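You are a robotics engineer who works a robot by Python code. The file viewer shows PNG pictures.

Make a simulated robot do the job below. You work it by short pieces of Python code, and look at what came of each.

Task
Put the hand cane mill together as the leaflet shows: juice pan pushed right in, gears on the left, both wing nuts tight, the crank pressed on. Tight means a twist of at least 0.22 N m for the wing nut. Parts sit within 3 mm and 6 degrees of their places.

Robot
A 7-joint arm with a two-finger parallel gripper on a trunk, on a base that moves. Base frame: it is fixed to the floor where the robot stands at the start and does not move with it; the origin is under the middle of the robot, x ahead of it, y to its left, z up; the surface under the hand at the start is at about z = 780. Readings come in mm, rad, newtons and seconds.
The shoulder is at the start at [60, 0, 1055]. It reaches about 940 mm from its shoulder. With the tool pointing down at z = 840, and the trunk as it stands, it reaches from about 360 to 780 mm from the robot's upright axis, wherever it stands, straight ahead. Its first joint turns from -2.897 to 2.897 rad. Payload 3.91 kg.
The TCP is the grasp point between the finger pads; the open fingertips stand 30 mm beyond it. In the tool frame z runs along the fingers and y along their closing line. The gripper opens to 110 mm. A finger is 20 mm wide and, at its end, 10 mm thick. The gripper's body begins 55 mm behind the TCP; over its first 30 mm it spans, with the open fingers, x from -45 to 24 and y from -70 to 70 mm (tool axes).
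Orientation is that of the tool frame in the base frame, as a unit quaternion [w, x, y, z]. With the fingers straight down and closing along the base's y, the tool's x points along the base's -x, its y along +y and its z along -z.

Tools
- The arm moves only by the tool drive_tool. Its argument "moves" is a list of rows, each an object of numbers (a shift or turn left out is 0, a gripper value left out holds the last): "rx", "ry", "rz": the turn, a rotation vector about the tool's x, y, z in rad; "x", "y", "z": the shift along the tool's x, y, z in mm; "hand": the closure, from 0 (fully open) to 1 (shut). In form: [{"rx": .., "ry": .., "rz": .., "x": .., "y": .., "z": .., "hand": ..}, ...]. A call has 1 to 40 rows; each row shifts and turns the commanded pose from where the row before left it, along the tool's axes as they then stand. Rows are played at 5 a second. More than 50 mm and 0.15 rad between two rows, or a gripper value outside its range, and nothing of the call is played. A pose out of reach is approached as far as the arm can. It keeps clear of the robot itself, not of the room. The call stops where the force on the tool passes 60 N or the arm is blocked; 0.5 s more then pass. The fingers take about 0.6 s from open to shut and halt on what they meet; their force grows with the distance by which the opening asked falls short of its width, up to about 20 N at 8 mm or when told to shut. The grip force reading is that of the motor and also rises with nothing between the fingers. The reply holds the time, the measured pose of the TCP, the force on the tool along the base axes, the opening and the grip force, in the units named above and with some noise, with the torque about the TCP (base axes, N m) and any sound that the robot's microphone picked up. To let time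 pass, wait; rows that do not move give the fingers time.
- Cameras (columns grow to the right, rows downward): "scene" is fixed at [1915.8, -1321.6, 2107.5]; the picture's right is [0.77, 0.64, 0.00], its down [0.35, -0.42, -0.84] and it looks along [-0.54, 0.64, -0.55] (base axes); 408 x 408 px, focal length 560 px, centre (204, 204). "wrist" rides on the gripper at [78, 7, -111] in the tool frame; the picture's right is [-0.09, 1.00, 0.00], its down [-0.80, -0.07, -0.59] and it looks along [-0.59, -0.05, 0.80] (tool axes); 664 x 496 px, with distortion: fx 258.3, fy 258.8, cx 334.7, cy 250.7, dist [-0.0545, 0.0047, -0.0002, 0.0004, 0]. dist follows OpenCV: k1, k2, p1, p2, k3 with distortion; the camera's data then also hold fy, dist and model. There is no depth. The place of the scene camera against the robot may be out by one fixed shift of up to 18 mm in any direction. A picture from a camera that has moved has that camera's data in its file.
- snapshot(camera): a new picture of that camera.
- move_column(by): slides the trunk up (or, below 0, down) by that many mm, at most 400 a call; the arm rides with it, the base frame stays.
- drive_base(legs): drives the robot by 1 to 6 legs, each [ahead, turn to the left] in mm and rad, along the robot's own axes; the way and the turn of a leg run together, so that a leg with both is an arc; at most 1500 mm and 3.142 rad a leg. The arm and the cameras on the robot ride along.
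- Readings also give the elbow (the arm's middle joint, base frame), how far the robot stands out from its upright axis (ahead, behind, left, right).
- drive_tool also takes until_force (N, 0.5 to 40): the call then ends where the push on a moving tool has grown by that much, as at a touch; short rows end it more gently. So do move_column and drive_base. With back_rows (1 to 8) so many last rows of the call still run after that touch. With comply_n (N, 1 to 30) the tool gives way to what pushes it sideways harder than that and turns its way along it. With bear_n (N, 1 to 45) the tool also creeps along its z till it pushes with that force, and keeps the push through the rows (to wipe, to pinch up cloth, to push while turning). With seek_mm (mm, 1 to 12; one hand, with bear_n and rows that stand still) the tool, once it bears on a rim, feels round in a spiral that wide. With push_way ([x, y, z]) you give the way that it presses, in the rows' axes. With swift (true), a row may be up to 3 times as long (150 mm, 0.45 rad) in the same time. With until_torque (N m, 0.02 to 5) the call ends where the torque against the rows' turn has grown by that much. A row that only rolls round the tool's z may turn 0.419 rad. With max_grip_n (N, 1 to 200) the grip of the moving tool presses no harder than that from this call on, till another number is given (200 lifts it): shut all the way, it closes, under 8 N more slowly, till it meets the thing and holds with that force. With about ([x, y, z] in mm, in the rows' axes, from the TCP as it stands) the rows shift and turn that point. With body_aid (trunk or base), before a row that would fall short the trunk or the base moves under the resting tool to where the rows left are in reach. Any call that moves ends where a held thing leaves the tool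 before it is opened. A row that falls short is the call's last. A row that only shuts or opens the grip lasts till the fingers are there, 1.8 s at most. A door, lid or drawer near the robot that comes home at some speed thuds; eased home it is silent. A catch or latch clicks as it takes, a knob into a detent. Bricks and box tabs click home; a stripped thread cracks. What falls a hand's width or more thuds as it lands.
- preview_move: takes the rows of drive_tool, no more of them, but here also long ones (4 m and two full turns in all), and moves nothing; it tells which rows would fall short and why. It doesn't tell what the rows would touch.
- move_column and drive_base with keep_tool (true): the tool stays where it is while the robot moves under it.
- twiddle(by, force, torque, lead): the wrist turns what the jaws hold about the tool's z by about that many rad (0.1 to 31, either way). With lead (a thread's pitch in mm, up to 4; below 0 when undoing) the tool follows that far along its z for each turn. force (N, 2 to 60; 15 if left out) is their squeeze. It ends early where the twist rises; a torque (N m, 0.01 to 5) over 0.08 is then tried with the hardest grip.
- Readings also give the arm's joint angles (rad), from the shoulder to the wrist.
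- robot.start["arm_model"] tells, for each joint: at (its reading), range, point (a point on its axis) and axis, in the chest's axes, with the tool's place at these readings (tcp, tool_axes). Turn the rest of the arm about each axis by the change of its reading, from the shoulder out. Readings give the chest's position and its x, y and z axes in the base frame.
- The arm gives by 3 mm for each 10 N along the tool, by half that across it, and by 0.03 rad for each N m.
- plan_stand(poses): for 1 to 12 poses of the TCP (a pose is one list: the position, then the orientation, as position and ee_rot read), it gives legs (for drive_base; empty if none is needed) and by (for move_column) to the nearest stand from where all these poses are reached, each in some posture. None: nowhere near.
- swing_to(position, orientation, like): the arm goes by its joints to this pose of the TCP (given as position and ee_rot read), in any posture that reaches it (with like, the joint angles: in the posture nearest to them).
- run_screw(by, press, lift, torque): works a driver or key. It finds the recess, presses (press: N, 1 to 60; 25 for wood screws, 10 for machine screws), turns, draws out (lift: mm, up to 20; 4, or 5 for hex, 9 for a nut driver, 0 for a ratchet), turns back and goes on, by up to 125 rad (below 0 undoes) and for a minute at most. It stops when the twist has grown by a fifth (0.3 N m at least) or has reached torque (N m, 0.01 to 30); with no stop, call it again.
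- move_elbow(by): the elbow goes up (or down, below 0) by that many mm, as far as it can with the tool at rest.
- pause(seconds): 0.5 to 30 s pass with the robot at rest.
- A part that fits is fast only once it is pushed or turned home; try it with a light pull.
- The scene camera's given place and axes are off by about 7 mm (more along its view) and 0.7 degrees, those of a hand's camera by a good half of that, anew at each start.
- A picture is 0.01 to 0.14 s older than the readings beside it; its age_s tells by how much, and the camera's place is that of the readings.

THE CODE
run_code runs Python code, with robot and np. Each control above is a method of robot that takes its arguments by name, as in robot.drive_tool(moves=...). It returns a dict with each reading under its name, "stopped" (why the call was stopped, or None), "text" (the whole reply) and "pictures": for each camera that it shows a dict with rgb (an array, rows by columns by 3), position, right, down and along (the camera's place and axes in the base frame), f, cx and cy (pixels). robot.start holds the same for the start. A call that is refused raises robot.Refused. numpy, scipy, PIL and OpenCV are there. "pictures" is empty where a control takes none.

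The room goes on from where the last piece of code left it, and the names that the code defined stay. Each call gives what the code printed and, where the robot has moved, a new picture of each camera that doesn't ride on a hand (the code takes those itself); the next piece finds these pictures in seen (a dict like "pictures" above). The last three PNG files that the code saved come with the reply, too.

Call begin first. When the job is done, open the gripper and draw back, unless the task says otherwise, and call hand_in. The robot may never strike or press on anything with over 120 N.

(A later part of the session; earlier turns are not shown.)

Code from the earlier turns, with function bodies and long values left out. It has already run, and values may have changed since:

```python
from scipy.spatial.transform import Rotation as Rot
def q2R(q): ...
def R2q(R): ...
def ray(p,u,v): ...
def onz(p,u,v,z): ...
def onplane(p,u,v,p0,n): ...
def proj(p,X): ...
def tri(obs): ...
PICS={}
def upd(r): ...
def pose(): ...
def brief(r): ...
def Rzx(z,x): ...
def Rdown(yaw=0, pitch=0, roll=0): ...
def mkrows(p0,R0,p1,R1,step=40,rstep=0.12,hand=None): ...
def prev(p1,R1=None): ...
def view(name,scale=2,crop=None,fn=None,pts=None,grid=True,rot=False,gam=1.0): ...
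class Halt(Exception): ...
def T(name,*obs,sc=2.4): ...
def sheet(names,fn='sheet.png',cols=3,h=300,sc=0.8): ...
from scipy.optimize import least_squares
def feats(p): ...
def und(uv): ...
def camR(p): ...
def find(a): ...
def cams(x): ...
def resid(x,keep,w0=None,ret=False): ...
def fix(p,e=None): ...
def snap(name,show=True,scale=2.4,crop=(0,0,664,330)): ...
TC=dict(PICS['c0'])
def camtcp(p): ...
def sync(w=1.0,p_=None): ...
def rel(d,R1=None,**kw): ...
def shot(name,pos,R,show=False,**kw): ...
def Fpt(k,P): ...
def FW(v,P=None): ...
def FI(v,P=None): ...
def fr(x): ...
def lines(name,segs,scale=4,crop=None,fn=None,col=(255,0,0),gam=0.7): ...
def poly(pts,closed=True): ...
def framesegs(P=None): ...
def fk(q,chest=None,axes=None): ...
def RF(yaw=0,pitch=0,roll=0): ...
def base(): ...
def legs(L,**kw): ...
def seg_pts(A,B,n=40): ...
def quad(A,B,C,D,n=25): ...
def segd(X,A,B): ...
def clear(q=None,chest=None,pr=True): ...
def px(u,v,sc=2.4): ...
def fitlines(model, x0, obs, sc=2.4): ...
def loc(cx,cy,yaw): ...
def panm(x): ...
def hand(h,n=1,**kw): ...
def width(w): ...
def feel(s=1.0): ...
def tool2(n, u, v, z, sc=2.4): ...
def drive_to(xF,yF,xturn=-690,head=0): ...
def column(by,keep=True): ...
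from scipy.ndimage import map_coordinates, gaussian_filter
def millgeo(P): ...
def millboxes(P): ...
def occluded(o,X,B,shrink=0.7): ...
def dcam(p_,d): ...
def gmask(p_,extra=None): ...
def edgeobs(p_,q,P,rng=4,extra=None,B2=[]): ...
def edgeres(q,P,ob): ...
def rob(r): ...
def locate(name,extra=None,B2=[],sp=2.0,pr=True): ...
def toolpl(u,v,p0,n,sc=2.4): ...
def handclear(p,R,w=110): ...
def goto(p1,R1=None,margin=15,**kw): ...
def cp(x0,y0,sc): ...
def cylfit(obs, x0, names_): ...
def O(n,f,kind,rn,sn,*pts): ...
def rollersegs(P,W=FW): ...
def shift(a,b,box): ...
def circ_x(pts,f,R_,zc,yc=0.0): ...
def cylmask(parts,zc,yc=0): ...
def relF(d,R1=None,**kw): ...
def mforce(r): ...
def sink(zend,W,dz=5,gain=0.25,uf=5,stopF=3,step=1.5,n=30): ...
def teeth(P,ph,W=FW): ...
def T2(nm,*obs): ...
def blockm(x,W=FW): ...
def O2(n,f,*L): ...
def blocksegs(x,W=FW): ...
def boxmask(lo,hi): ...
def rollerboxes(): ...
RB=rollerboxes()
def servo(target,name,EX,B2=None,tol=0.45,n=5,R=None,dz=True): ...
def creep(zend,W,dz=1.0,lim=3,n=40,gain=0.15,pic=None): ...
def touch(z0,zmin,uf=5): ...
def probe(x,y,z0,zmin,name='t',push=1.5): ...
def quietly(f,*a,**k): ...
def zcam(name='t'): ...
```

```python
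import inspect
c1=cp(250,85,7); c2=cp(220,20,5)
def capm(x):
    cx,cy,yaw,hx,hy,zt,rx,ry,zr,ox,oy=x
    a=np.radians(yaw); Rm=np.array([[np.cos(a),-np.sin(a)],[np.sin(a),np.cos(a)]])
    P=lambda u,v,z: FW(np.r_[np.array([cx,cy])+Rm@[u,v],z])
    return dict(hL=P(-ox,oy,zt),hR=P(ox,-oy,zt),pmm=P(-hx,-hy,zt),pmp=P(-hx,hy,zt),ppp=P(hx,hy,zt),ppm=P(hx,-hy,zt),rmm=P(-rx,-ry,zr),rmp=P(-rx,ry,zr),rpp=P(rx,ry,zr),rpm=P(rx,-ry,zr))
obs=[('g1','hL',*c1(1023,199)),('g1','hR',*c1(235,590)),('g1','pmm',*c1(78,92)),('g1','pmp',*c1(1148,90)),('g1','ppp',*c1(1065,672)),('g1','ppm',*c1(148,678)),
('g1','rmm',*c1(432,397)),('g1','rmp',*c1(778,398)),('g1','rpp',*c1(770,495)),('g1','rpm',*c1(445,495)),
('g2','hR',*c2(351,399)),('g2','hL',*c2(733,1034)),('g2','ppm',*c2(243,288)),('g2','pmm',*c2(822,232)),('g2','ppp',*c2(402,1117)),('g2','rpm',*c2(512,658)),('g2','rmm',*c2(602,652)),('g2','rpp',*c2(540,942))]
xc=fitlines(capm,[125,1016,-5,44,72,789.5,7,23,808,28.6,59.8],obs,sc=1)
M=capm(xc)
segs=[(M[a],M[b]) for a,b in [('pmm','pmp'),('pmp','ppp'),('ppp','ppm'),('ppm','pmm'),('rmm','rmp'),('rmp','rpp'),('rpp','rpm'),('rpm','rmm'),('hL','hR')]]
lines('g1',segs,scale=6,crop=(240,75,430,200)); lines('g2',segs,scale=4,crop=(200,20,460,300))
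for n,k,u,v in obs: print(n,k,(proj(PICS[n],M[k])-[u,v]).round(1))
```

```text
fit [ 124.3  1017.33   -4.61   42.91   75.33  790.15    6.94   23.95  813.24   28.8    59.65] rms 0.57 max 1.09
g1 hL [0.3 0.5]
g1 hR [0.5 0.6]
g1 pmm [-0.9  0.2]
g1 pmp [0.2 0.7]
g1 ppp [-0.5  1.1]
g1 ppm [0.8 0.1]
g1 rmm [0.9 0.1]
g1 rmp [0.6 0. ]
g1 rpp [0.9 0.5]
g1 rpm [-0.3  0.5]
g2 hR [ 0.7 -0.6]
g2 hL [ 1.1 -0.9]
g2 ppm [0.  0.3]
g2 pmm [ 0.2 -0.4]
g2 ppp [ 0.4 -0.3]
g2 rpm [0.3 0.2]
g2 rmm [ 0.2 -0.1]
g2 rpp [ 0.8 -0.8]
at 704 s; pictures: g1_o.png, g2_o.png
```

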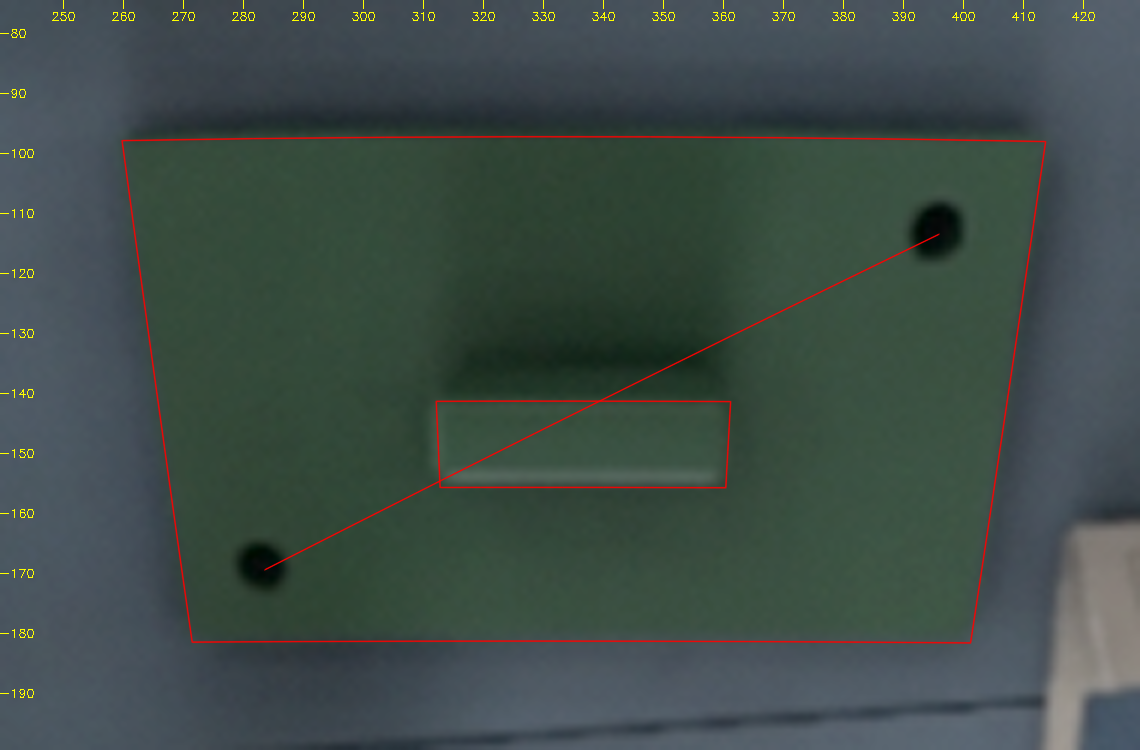

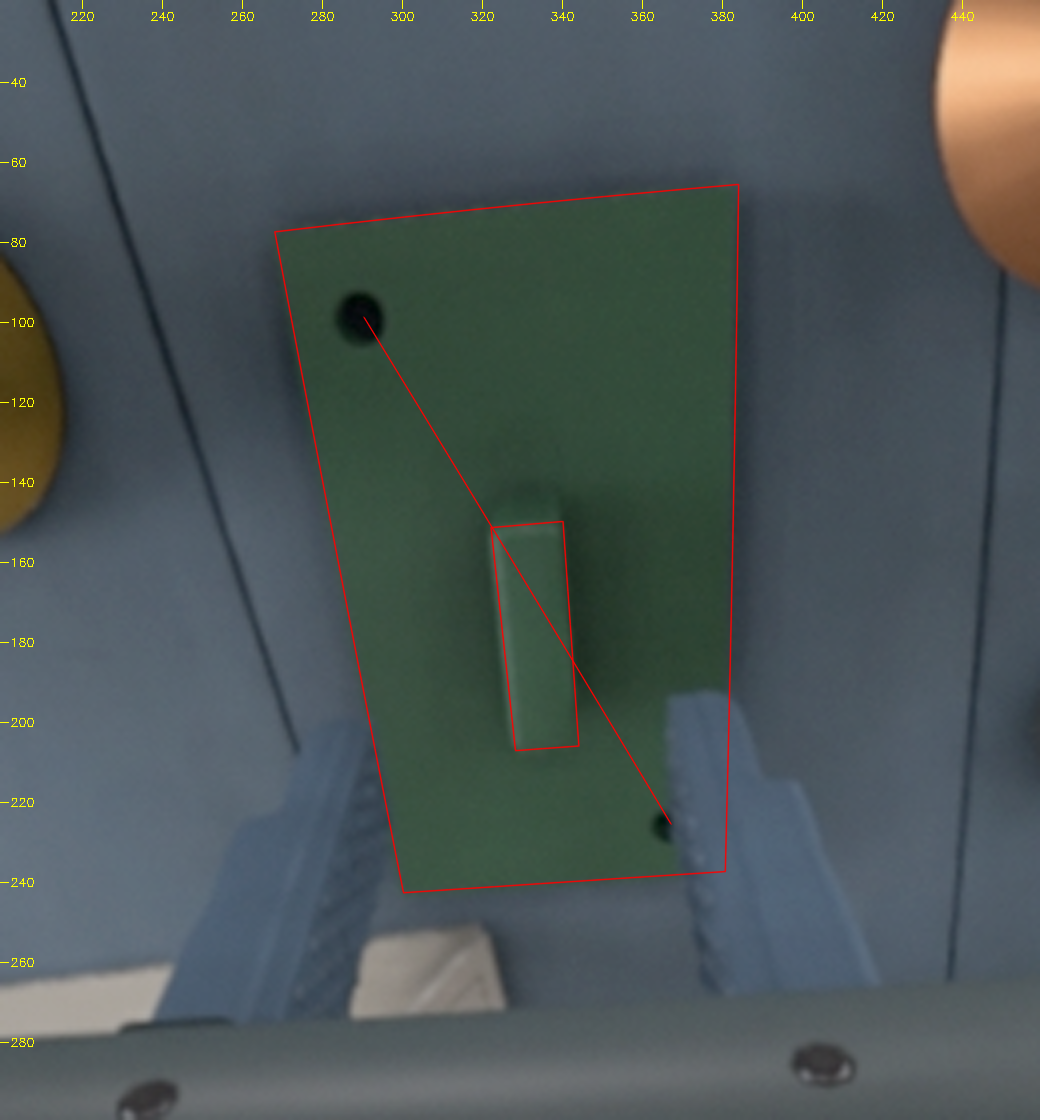

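```python
CAP0=xc.copy()
Rg=RF(85.4,0)
goto(FW([124.3,1017.3,860]),Rg,step=20,hand=width(36),still=2); clear()
p_=snap('g3',show=False); lines('g3',segs,scale=4,crop=(200,20,480,300))
```

```text
t 705.5 pos [757.5, 643.0, 859.3] q [0.001, 0.708, -0.706, 0.0] F [0.2, 0.4, -1.0] T [0.01, -0.01, 0.01] w 35.7 gf 0.1 stop None
   > mean force: [-0.2, 0.23, 0.13]
   > joints allow a turn about the tool's z of: [4.887, -2.269]
clear {'leaf1': ('upper', 169), 'leaf3': ('body2', 32)} elbow F [-129.  943. 1297.] q [-0.08  1.11  0.17  1.3  -0.22  0.75 -1.17]
at 706 s; pictures: scene, g3_o.png
```

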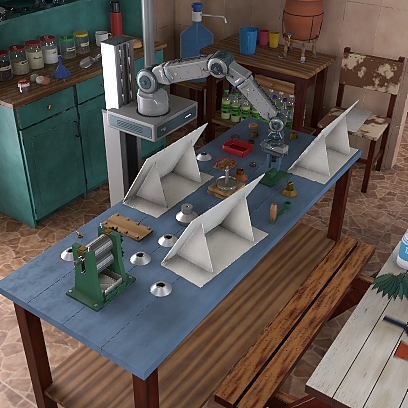

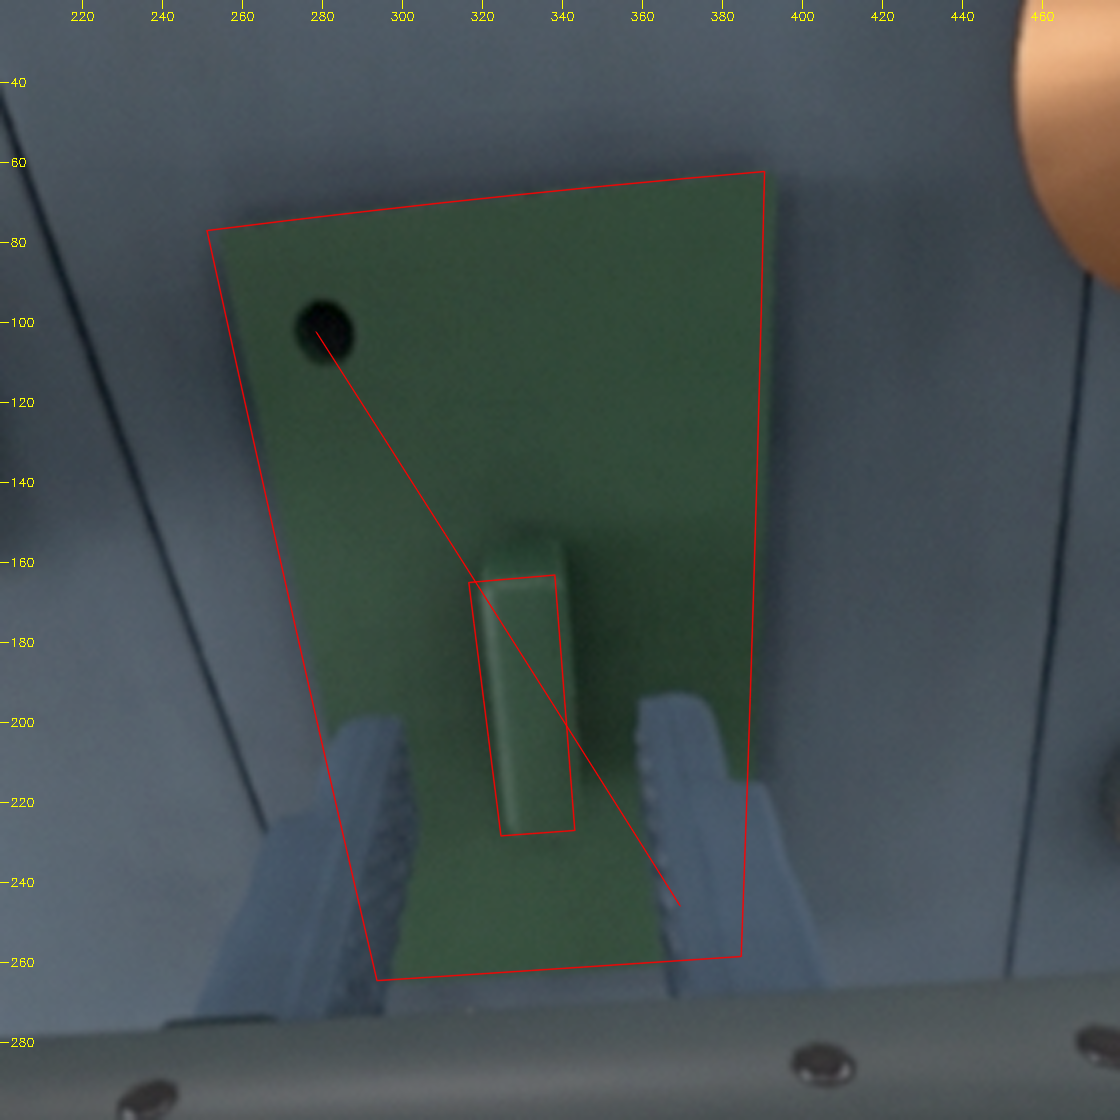

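```python
goto(FW([123.2,1017.3,835]),Rg,step=12,still=1,margin=None,quiet=True)
r=goto(FW([123.2,1017.3,823.5]),Rg,step=4,still=2,until_force=5,margin=None,ok=True); clear()
p_=snap('g4',show=False); lines('g4',segs,scale=4,crop=(190,20,480,300))
```

```text
t 707.9 pos [754.1, 643.0, 823.2] q [0.001, 0.711, -0.703, 0.001] F [0.4, -0.8, -0.9] T [0.02, 0.0, -0.03] w 35.7 gf 0.1 stop None
   > mean force: [0.37, -0.14, 0.33]
   > joints allow a turn about the tool's z of: [4.887, -2.269]
clear {'leaf1': ('upper', 152), 'leaf3': ('body2', 29)} elbow F [-121.  944. 1273.] q [-0.08  1.18  0.16  1.28 -0.23  0.7  -1.17]
at 708 s; pictures: scene, g4_o.png
```

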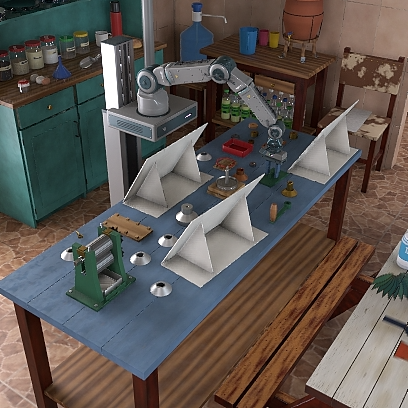

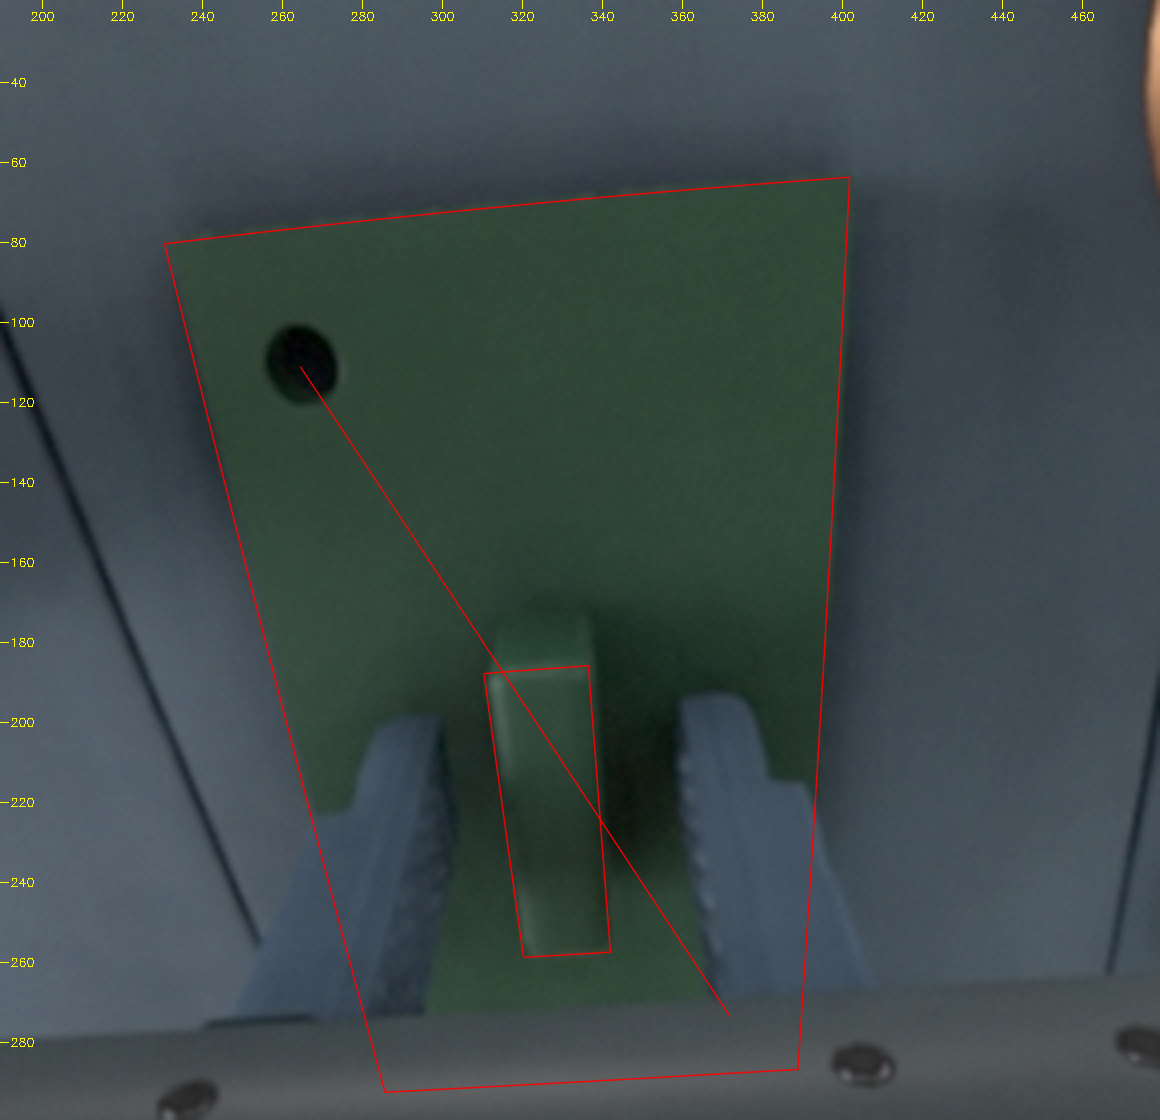

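```python
relF([1.5,0,0],margin=None,quiet=True,still=2,blend=0)
hand(1.0,3,max_grip_n=200)
r=feel(0.6)
p_=snap('g5',show=False)
r=relF([0,0,8],step=2,margin=None,still=2,blend=0)
r=feel(1.5)
p_=snap('g6',show=False); view('g5',scale=4,crop=(190,20,480,300),gam=0.7); view('g6',scale=4,crop=(190,20,480,300),gam=0.7)
```

```text
t 709.8 pos [756.3, 642.0, 823.5] q [0.001, 0.711, -0.703, 0.0] F [-0.5, 0.6, -1.0] T [0.04, 0.03, -0.08] w 14.1 gf 20.1 stop None
   > mean force: [-0.43, -0.3, 0.16]
   > joints allow a turn about the tool's z of: [4.887, -2.269]
pos [756.3, 642.0, 823.5] F(mill) [ 124.5 1016.3  823.5] ['mean force: [-0.47, -0.28, -0.08]'] T [0.03, -0.04, -0.05] w 14.1 gf 19.8
t 712.0 pos [756.3, 642.7, 832.1] q [0.001, 0.711, -0.703, 0.0] F [-0.1, 0.4, -7.0] T [0.05, 0.02, 0.01] w 14.1 gf 20.1 stop None
   > mean force: [-0.3, -0.04, -7.6]
   > joints allow a turn about the tool's z of: [4.887, -2.269]
pos [756.5, 642.7, 831.8] F(mill) [ 124.7 1017.   831.8] ['mean force: [-0.12, 0.02, -7.41]'] T [0.01, 0.01, 0.0] w 14.1 gf 19.9
at 713 s; pictures: scene, g5.png, g6.png
```

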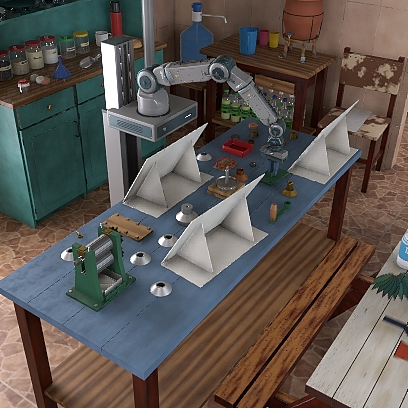

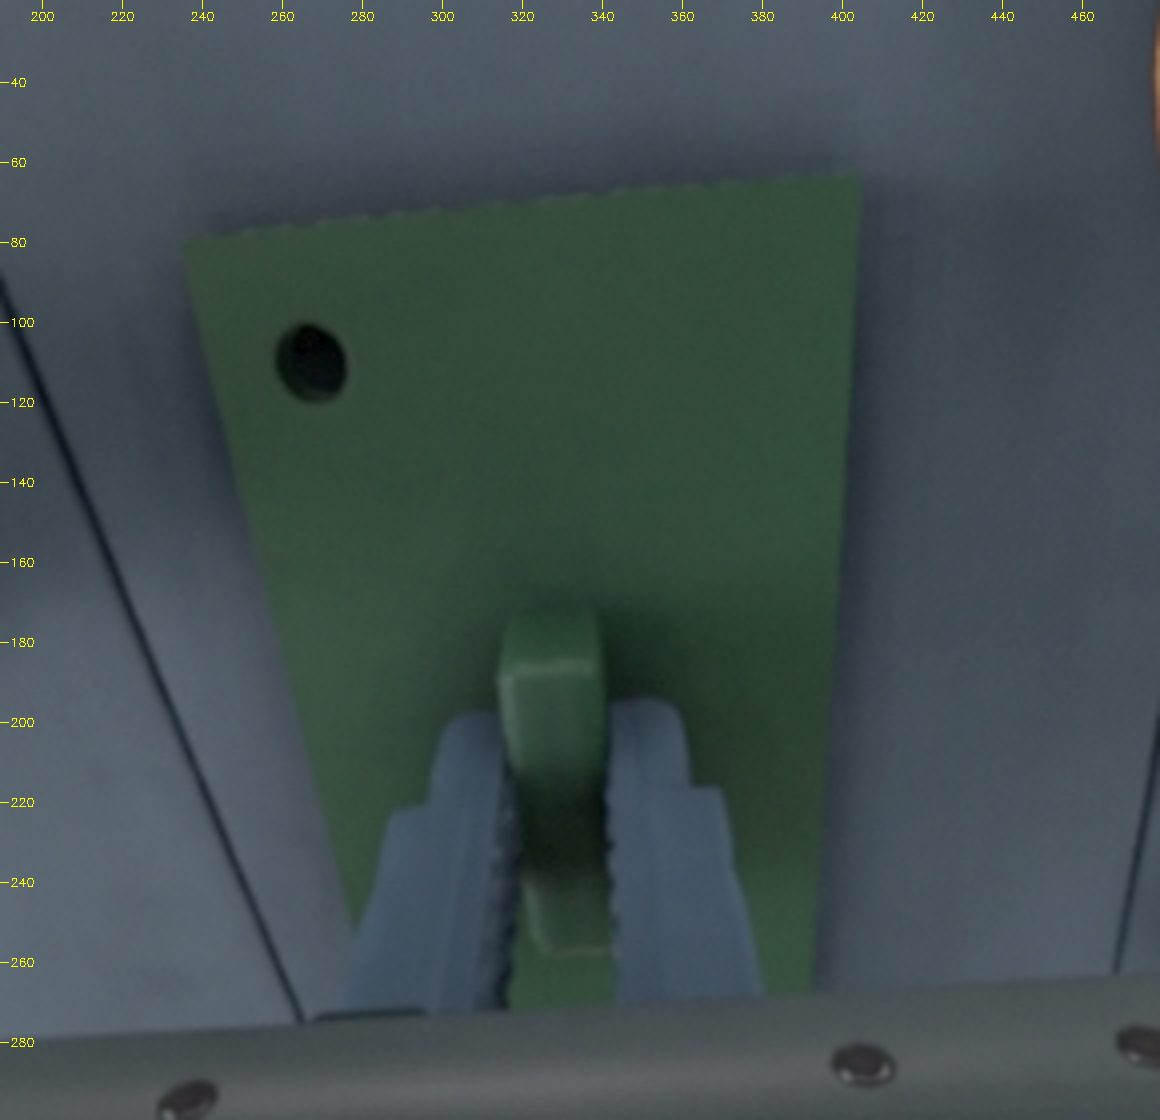

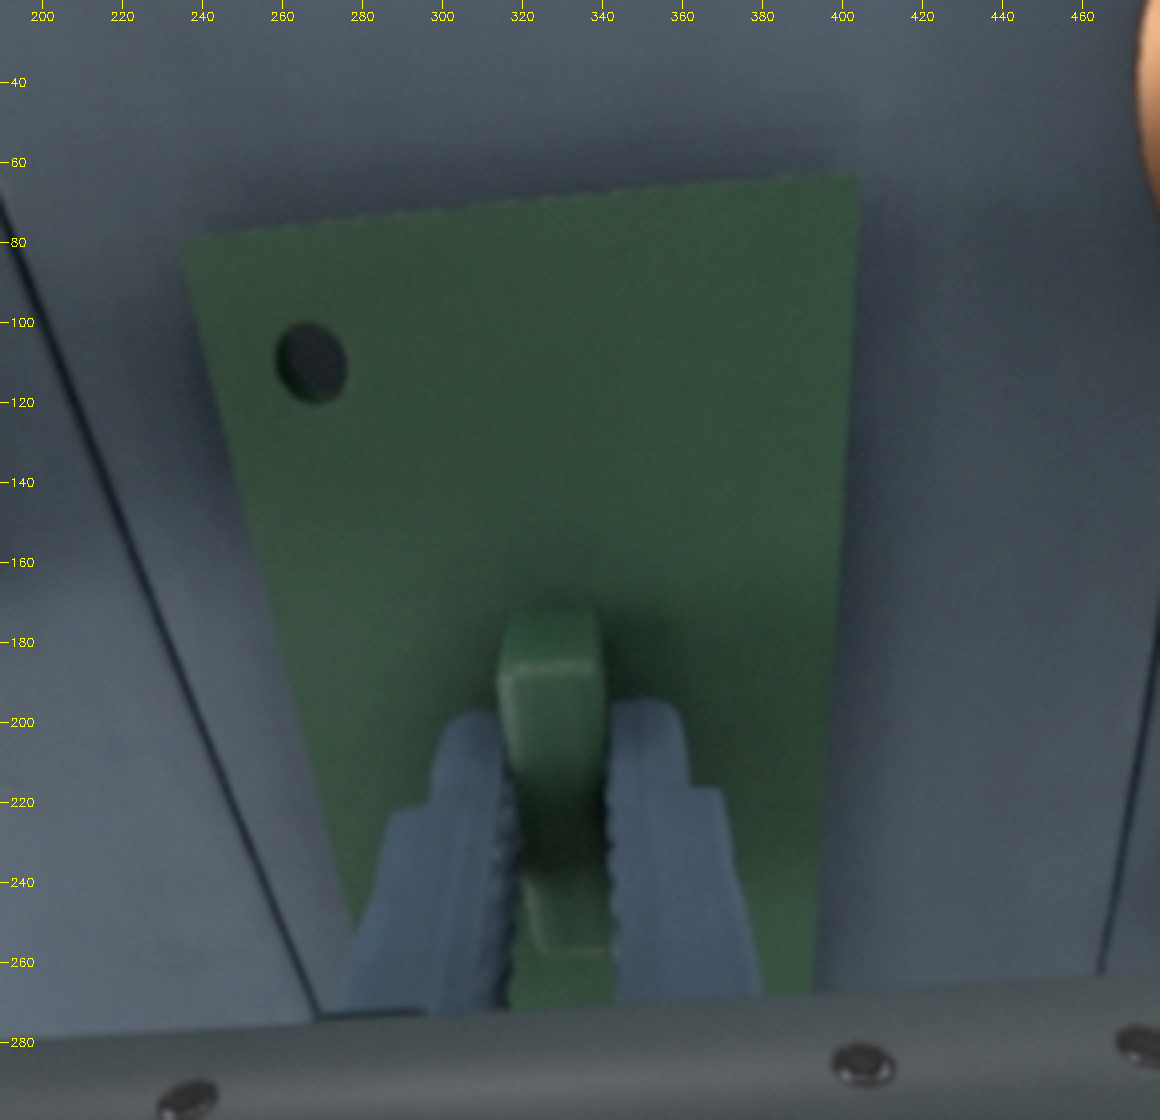

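```python
r=feel(5); snap('g7',show=False)
print(shift('g6','g7',(250,90,285,130)),shift('g5','g7',(250,90,285,130)),shift('g5','g7',(312,165,344,195)))
r=relF([0,0,12],step=6,margin=None,still=2,blend=0)
r=relF([0,0,-12],step=6,margin=None,still=2,blend=0)
snap('g8',show=False); print(shift('g6','g8',(250,90,285,130)),shift('g5','g8',(312,165,344,195)))
```

```text
pos [756.5, 642.7, 831.8] F(mill) [ 124.7 1017.   831.8] ['mean force: [-0.14, -0.03, -7.43]'] T [0.06, 0.01, 0.0] w 14.1 gf 20.5
(-0.02, 0.05, 0.993) (-0.31, 0.31, 0.971) (-0.04, -0.07, 0.991)
t 719.3 pos [756.6, 643.3, 843.9] q [0.001, 0.711, -0.703, 0.0] F [-0.6, -0.3, -7.0] T [-0.01, 0.02, 0.0] w 14.1 gf 19.5 stop None
   > mean force: [0.16, -0.19, -7.41]
   > joints allow a turn about the tool's z of: [4.887, -2.269]
t 720.4 pos [756.9, 642.9, 831.4] q [0.001, 0.711, -0.703, 0.0] F [0.3, 0.2, -7.2] T [0.0, 0.04, 0.01] w 14.1 gf 20.1 stop None
   > mean force: [0.32, -0.01, -7.81]
   > joints allow a turn about the tool's z of: [4.887, -2.269]
(-0.05, 0.04, 0.992) (-0.07, -0.04, 0.991)
at 720 s; pictures: scene
```

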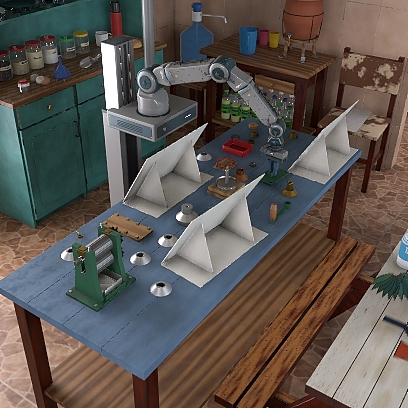

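```python
r=relF([-5,-4,40],step=10,margin=None,still=1,quiet=True)
r=goto(FW([100,1005,1000]),Rg,step=14,still=2); clear()
snap('g9',show=False); print(shift('g6','g9',(312,165,344,195)))
view('g9',scale=1.6,crop=(0,0,664,330),gam=0.8)
```

```text
t 724.3 pos [732.6, 628.8, 1000.8] q [0.001, 0.711, -0.703, 0.0] F [0.2, -0.7, -8.2] T [0.0, -0.02, 0.01] w 14.1 gf 19.8 stop None
   > mean force: [-0.05, -0.48, -6.85]
   > joints allow a turn about the tool's z of: [4.887, -2.269]
clear {'leaf1': ('body2', 192), 'leaf3': ('body2', 104)} elbow F [-184.  924. 1398.] q [-0.03  0.81  0.22  1.46 -0.2   0.89 -1.19]
(0.53, -1.06, 0.916)
at 724 s; pictures: scene, g9.png
```

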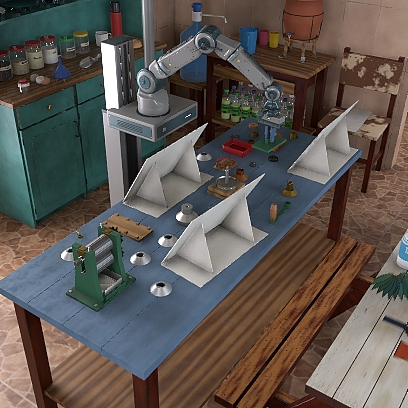

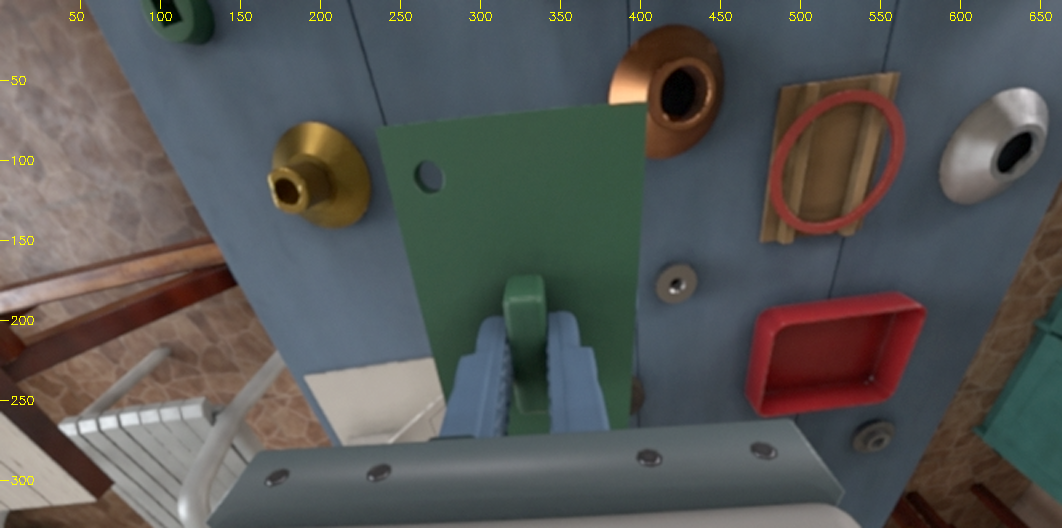

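```python
r=goto(FW([40,990,1170]),Rg,step=16,still=1,quiet=True); clear()
r=goto(FW([-130,930,1175]),RF(90,0),step=16,still=2); clear()
snap('g10',show=False); print(shift('g9','g10',(312,165,344,195)))
view('g10',scale=1.6,crop=(0,0,664,330),gam=0.8)
print(base())
```

```text
clear {} elbow F [-285.  909. 1488.] q [ 0.04  0.45  0.27  1.57 -0.13  1.13 -1.23]
t 730.5 pos [509.3, 531.8, 1175.3] q [-0.002, 0.736, -0.677, 0.0] F [0.5, 0.5, -8.2] T [0.01, -0.02, -0.01] w 14.1 gf 20.3 stop None
   > mean force: [-0.26, 0.05, -7.48]
   > joints allow a turn about the tool's z of: [4.363, -1.396]
clear {'leaf1': ('body', 182)} elbow F [-442.  909. 1542.] q [ 0.2   0.01  0.26  2.14 -0.    0.99 -1.5 ]
(0.37, -0.33, 0.937)
(array([100.2, 474.6]), np.float64(0.08922033581445028))
at 730 s; pictures: scene, g10.png
```

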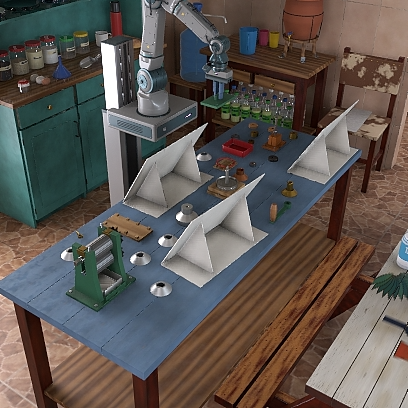

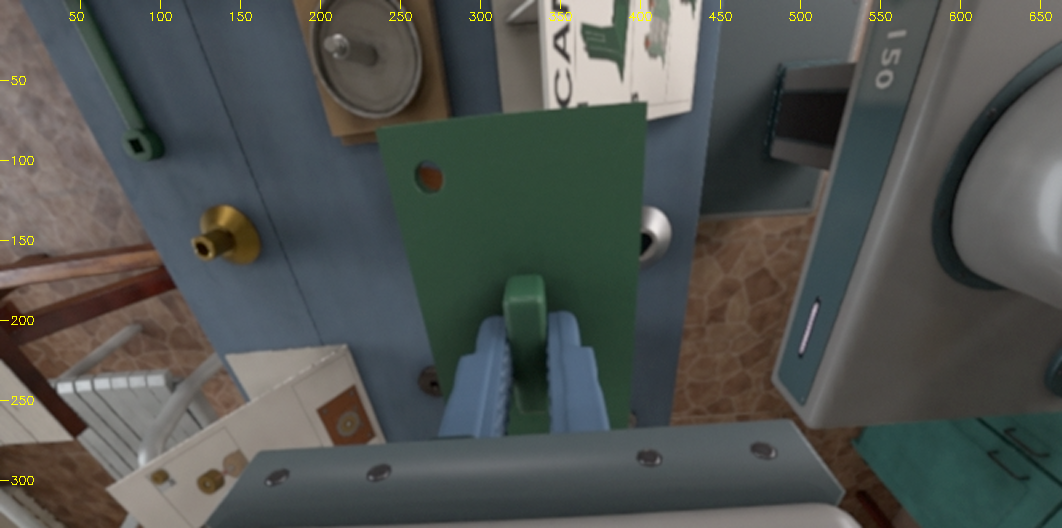

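```python
drive_to(-580,80)
clear(); r=feel(0.6)
snap('g11',show=False); print(shift('g10','g11',(312,165,344,195)))
view('g11',scale=1.6,crop=(0,0,664,330),gam=0.8)
```

```text
t 732.1 pos [366.0, 519.0, 1176.2] q [-0.002, 0.736, -0.677, 0.0] F [-0.2, -1.3, -7.0] T [0.0, -0.01, -0.03] w 14.1 gf 19.8 stop None
base [-45.6, 459.5, 0.087] chest [-45.0, 461.7, 1161.4] F [-689.57  907.17] head 0.055614175466429216
t 736.3 pos [15.9, 49.9, 1175.0] q [0.0, -0.046, 0.999, 0.0] F [0.2, -0.1, -7.7] T [0.0, -0.01, -0.03] w 14.1 gf 20.2 stop None
base [-43.8, 461.8, -1.479] chest [-44.7, 461.3, 1161.4] F [-689.307  906.745] head -89.50137493981309
t 740.5 pos [115.5, -764.4, 1176.3] q [0.0, -0.059, 0.998, 0.0] F [0.4, -0.5, -7.3] T [-0.02, -0.01, -0.04] w 14.1 gf 20.0 stop None
base [42.7, -354.0, -1.446] chest [44.8, -355.9, 1161.9] F [-672.015   84.84 ] head -88.07767481751328
t 744.8 pos [454.5, -290.4, 1175.4] q [-0.002, 0.74, -0.672, 0.0] F [0.0, 0.5, -6.6] T [0.0, 0.0, 0.01] w 14.1 gf 19.7 stop None
base [43.2, -356.6, 0.102] chest [44.2, -353.6, 1161.8] F [-672.411   87.184] head 0.7631589695449588
t 746.6 pos [546.3, -287.6, 1175.1] q [-0.002, 0.737, -0.676, 0.001] F [-0.1, 0.5, -7.5] T [0.03, 0.02, 0.02] w 14.1 gf 20.4 stop None
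base [136.5, -343.8, 0.082] chest [136.9, -345.4, 1161.7] F [-579.349   87.201] head 0.14172741546860657
clear {} elbow F [-478.   89. 1541.] q [ 0.19  0.01  0.26  2.14 -0.    0.99 -1.5 ]
pos [546.7, -287.9, 1174.9] F(mill) [-166.1  108.4 1174.9] ['mean force: [-0.19, -0.14, -7.38]'] T [0.0, 0.0, 0.01] w 14.1 gf 20.5
(0.04, 0.79, 0.947)
at 747 s; pictures: scene, g11.png
```

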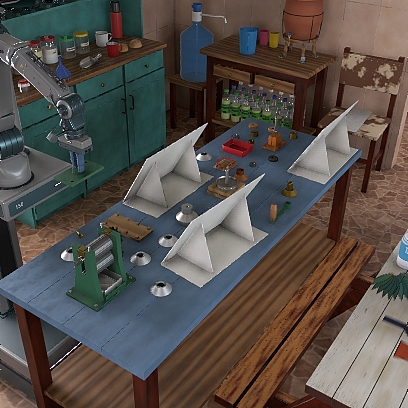

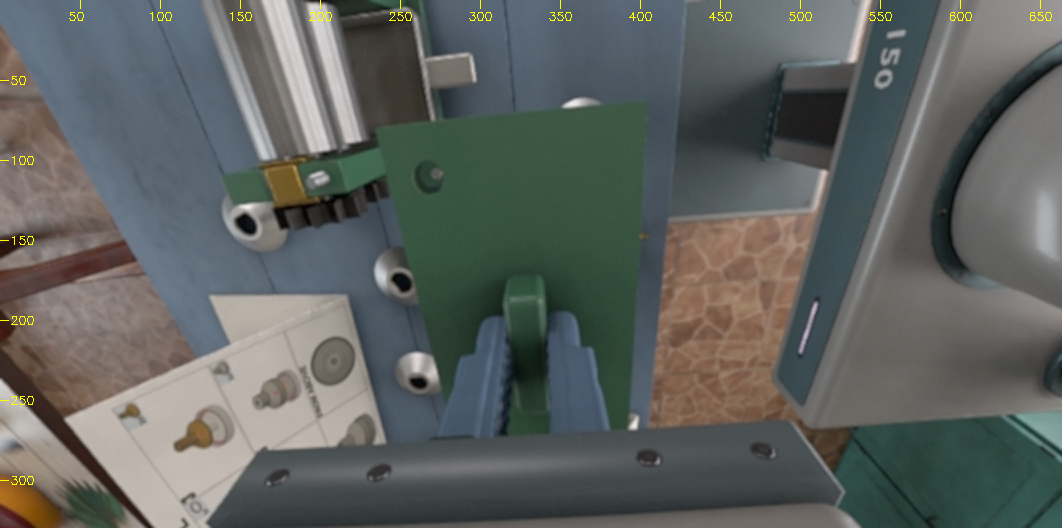

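```python
print(TC)
goto(FW([-75,0,1085]),RF(90,0),step=14,still=2); clear()
snap('h1',show=False); view('h1',scale=2.4,crop=(0,0,664,330),gam=0.8)
```

```text
{'position': array([  76.925,    9.27 , -117.691]), 'right': array([-0.082,  0.997,  0.003]), 'down': array([-0.801, -0.064, -0.596]), 'along': array([-0.594, -0.051,  0.803]), 'f': 258.3, 'cx': 334.7, 'cy': 250.7, 'fy': 258.8, 'dist': array([-0.054,  0.005, -0.   ,  0.   ,  0.   ]), 'model': 'radial', 'age_s': 0.108, 'rgb': array([[[114,  99,  87],
        [115, 100,  88],
        [116, 100,  89],
        ...,
        [114, 102,  96],
        [115, 102,  96],
        [116, 103,  97]],

       [[114,  99,  88],
        [115, 100,  89],
        [116, 101,  90],
        ...,
        [114, 101,  95],
        [115, 102,  97],
        [115, 103,  97]],

       [[115, 100,  89],
        [116, 100,  89],
        [117, 101,  90],
        ...,
        [112, 100,  95],
        [113, 101,  96],
        [114, 102,  96]],

       ...,

       [[ 74,  62,  53],
        [ 74,  64,  53],
        [ 75,  64,  54],
        ...,
        [ 94,  82,  70],
        [ 97,  85,  73],
        [ 98,  87,  75]],

       [[ 75,  64,  53],
        [ 76,  65,  55],
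        [ 76,  65,  55],
        ...,
        [ 93,  81,  68],
        [ 95,  82,  70],
        [ 96,  84,  71]],

       [[ 76,  65,  55],
        [ 76,  65,  55],
        [ 76,  65,  55],
        ...,
        [ 92,  78,  66],
        [ 93,  80,  67],
        [ 94,  81,  68]]], shape=(496, 664, 3), dtype=uint8), 'tcp': (array([ 560. , -202. , 1151.6]), array([[-1.   ,  0.   , -0.004],
       [-0.   ,  1.   ,  0.004],
       [ 0.004,  0.004, -1.   ]])), 'raw': (array([[-0.088, -0.801, -0.592],
       [ 0.996, -0.071, -0.053],
       [ 0.   , -0.594,  0.804]]), array([  78.302,    7.117, -110.715]))}
t 750.5 pos [647.7, -388.7, 1086.6] q [-0.002, 0.737, -0.676, 0.001] F [-0.2, 0.6, -7.6] T [-0.01, 0.01, -0.02] w 14.1 gf 20.1 stop None
   > mean force: [0.28, 0.09, -7.5]
   > joints allow a turn about the tool's z of: [5.76, -2.269]
clear {'mill': ('body', 141)} elbow F [-355.   39. 1502.] q [ 0.32  0.37  0.15  1.96 -0.07  0.82 -1.7 ]
at 750 s; pictures: scene, h1.png
```

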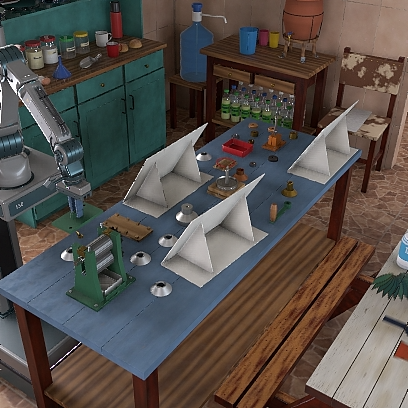

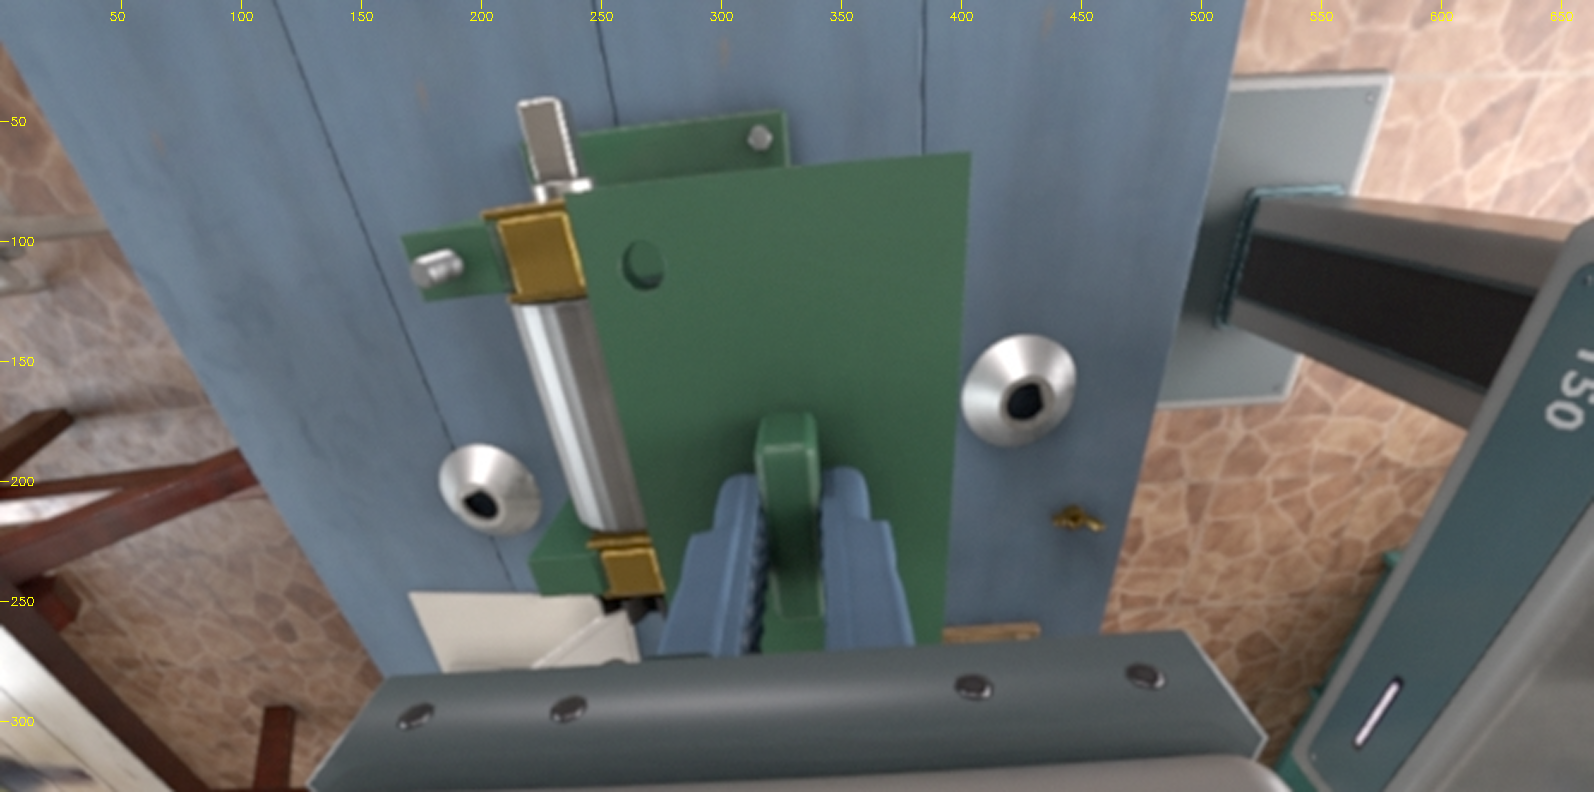

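```python
def edgepts(im,uv,tg,rng=3,thr=5):
    nr=np.c_[-tg[:,1],tg[:,0]]; s_=np.arange(-rng-1,rng+1.01,0.25); im=im.astype(float)
    G=uv[:,None,None,:]+s_[None,:,None,None]*nr[:,None,None,:]+np.arange(-1,2)[None,None,:,None]*tg[:,None,None,:]
    V=np.stack([map_coordinates(im[...,c],[G[...,1],G[...,0]],order=3,mode='nearest').mean(2) for c in range(3)],-1)
    g=np.linalg.norm(V[:,6:]-V[:,:-6],axis=2); sc=s_[3:-3]; k=g.argmax(1); ok=(k>0)&(k<len(sc)-1)&(g.max(1)>thr); off=np.zeros(len(k))
    for i in np.where(ok)[0]:
        w_=np.clip(g[i]-0.6*g[i,k[i]],0,None)*(np.abs(sc-sc[k[i]])<1.8); off[i]=(w_*sc).sum()/w_.sum()
    return ok,uv+off[:,None]*nr,nr
def curvefit(items,model,x0,prior=None,rngs=(4,2.5,2),pr=True):
    # items: list of (cam,img,key); model(x)->dict key->(N,3) points along a curve (with 2nd array slightly advanced)
    x=np.array(x0,float)
    for rng in rngs:
        M=model(x); ob=[]
        for cam,im,k in items:
            uv=proj(cam,M[k]); tg=np.gradient(uv,axis=0); tg/=np.linalg.norm(tg,axis=1)[:,None]
            ok,e,nr=edgepts(im,uv,tg,rng); ob.append((cam,k,ok,e,nr))
        def f(x):
            M=model(x); o=[((proj(cam,M[k])-e)*nr).sum(1)[ok] for cam,k,ok,e,nr in ob]
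            if prior is not None: o.append((x-np.array(x0))/np.array(prior))
            return np.concatenate(o)
        s_=least_squares(f,x,loss='soft_l1',f_scale=0.4); x=s_.x
    if pr: print('fit',x.round(2),'med',np.median(np.abs(s_.fun)).round(2),'n',len(s_.fun))
    return x
def capT(x):
    cx,cy,cz,yaw,tilt,hx,hy,hr,ox,oy=x
    Rm=Rot.from_euler('zy',[yaw,tilt],degrees=True).as_matrix(); P=lambda A:np.array([cx,cy,cz])+np.array(A,float)@Rm.T
    t=np.linspace(0,2*np.pi,24,endpoint=False)
    return dict(e=P(np.linspace([hx,-hy+3,0],[hx,hy-3,0],20)),l=P(np.linspace([hx-3,-hy,0],[5,-hy,0],20)),r=P(np.linspace([hx-3,hy,0],[-40,hy,0],25)),h=P(np.c_[ox+hr*np.cos(t),-oy+hr*np.sin(t),0*t]),hc=P([[ox,-oy,0],[-ox,oy,0]]))
x0=[0,0,33.4,0,0,75.3,42.9,5.2,59.65,28.8]
for n in['g5','g8','g9','g10','h1']:
    xt=curvefit([(TC,PICS[n]['rgb'],k) for k in'elrh'],capT,x0,prior=[5,5,.02,3,.02,1,1,1,.01,.01])
print(capT(xt)['hc'])
EXcap=boxmask([-77,-45,31],[78,45,43])
t,R_=locate('h1',EXcap,RB); print(Rot.from_matrix(RF(90,0)@R_.T).as_rotvec(degrees=True))
```

```text
fit [-0.19  0.2  33.4   0.2  -0.   75.43 42.28  4.77 59.65 28.8 ] med 0.16 n 97
fit [-0.17  0.2  33.4   0.14 -0.   75.47 42.3   4.84 59.65 28.8 ] med 0.18 n 96
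fit [-0.03  0.24 33.4   0.03 -0.   75.   42.21  4.86 59.65 28.8 ] med 0.14 n 97
fit [-0.28  0.08 33.4   0.24 -0.   75.44 42.21  4.71 59.65 28.8 ] med 0.21 n 93
fit [-0.09  0.01 33.4   0.26 -0.   75.37 42.21  4.91 59.65 28.8 ] med 0.2 n 97
[[ 59.686 -28.518  33.401]
 [-59.872  28.542  33.4  ]]
h1 n 36 med|r| 0.43 d [-1.04  0.57  1.  ] [0.05 0.02 0.05] sd [0.76 0.67 0.92] TCP(mill) [ -75.44   -0.24 1087.82] read [ -74.34   -0.85 1086.6 ]
[-0.108  0.069  0.187]
at 750 s; pictures: none, as the robot has not moved
```

```python
goto(FW([0.5,-0.3,1075]),RF(90,0),step=12,still=1,quiet=True)
r=goto(FW([0.5,-0.3,1057]),RF(90,0),step=5,still=3,until_force=4,ok=True); clear()
snap('h2',show=False); t,R_=locate('h2',EXcap,RB); print(Rot.from_matrix(RF(90,0)@R_.T).as_rotvec(degrees=True))
def circ(c,r,n=24):
    t=np.linspace(0,2*np.pi,n+1); P=FW(np.c_[c[0]+r*np.cos(t),c[1]+r*np.sin(t),c[2]+0*t]); return list(zip(P[:-1],P[1:]))
view('h2',scale=2.4,crop=(0,0,664,330),gam=0.8)
lines('h2',circ([28.7,-59.7,1010],4),scale=16,crop=(240,85,300,135),gam=0.7)
```

```text
t 754.0 pos [721.8, -382.8, 1058.6] q [0.001, 0.737, -0.676, -0.001] F [0.0, 0.1, -7.4] T [-0.01, 0.0, 0.03] w 14.1 gf 20.0 stop None
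   > mean force: [0.14, -0.08, -7.42]
   > joints allow a turn about the tool's z of: [5.585, -2.094]
clear {'mill': ('body', 111)} elbow F [-289.   28. 1460.] q [ 0.28  0.57  0.15  1.71 -0.1   0.87 -1.66]
numpy/_core/fromnumeric.py:3860: RuntimeWarning: Mean of empty slice.
  return _methods._mean(a, axis=axis, dtype=dtype,
numpy/_core/_methods.py:144: RuntimeWarning: invalid value encountered in scalar divide
  ret = ret.dtype.type(ret / rcount)
h2 n 0 med|r| nan d [0. 0. 0.] [0. 0. 0.] sd [2. 2. 2.] TCP(mill) [  -0.74   -1.54 1057.02] read [  -0.     -1.49 1058.6 ]
[-0.027 -0.133  0.018]
at 754 s; pictures: scene, h2.png, h2_o.png
```

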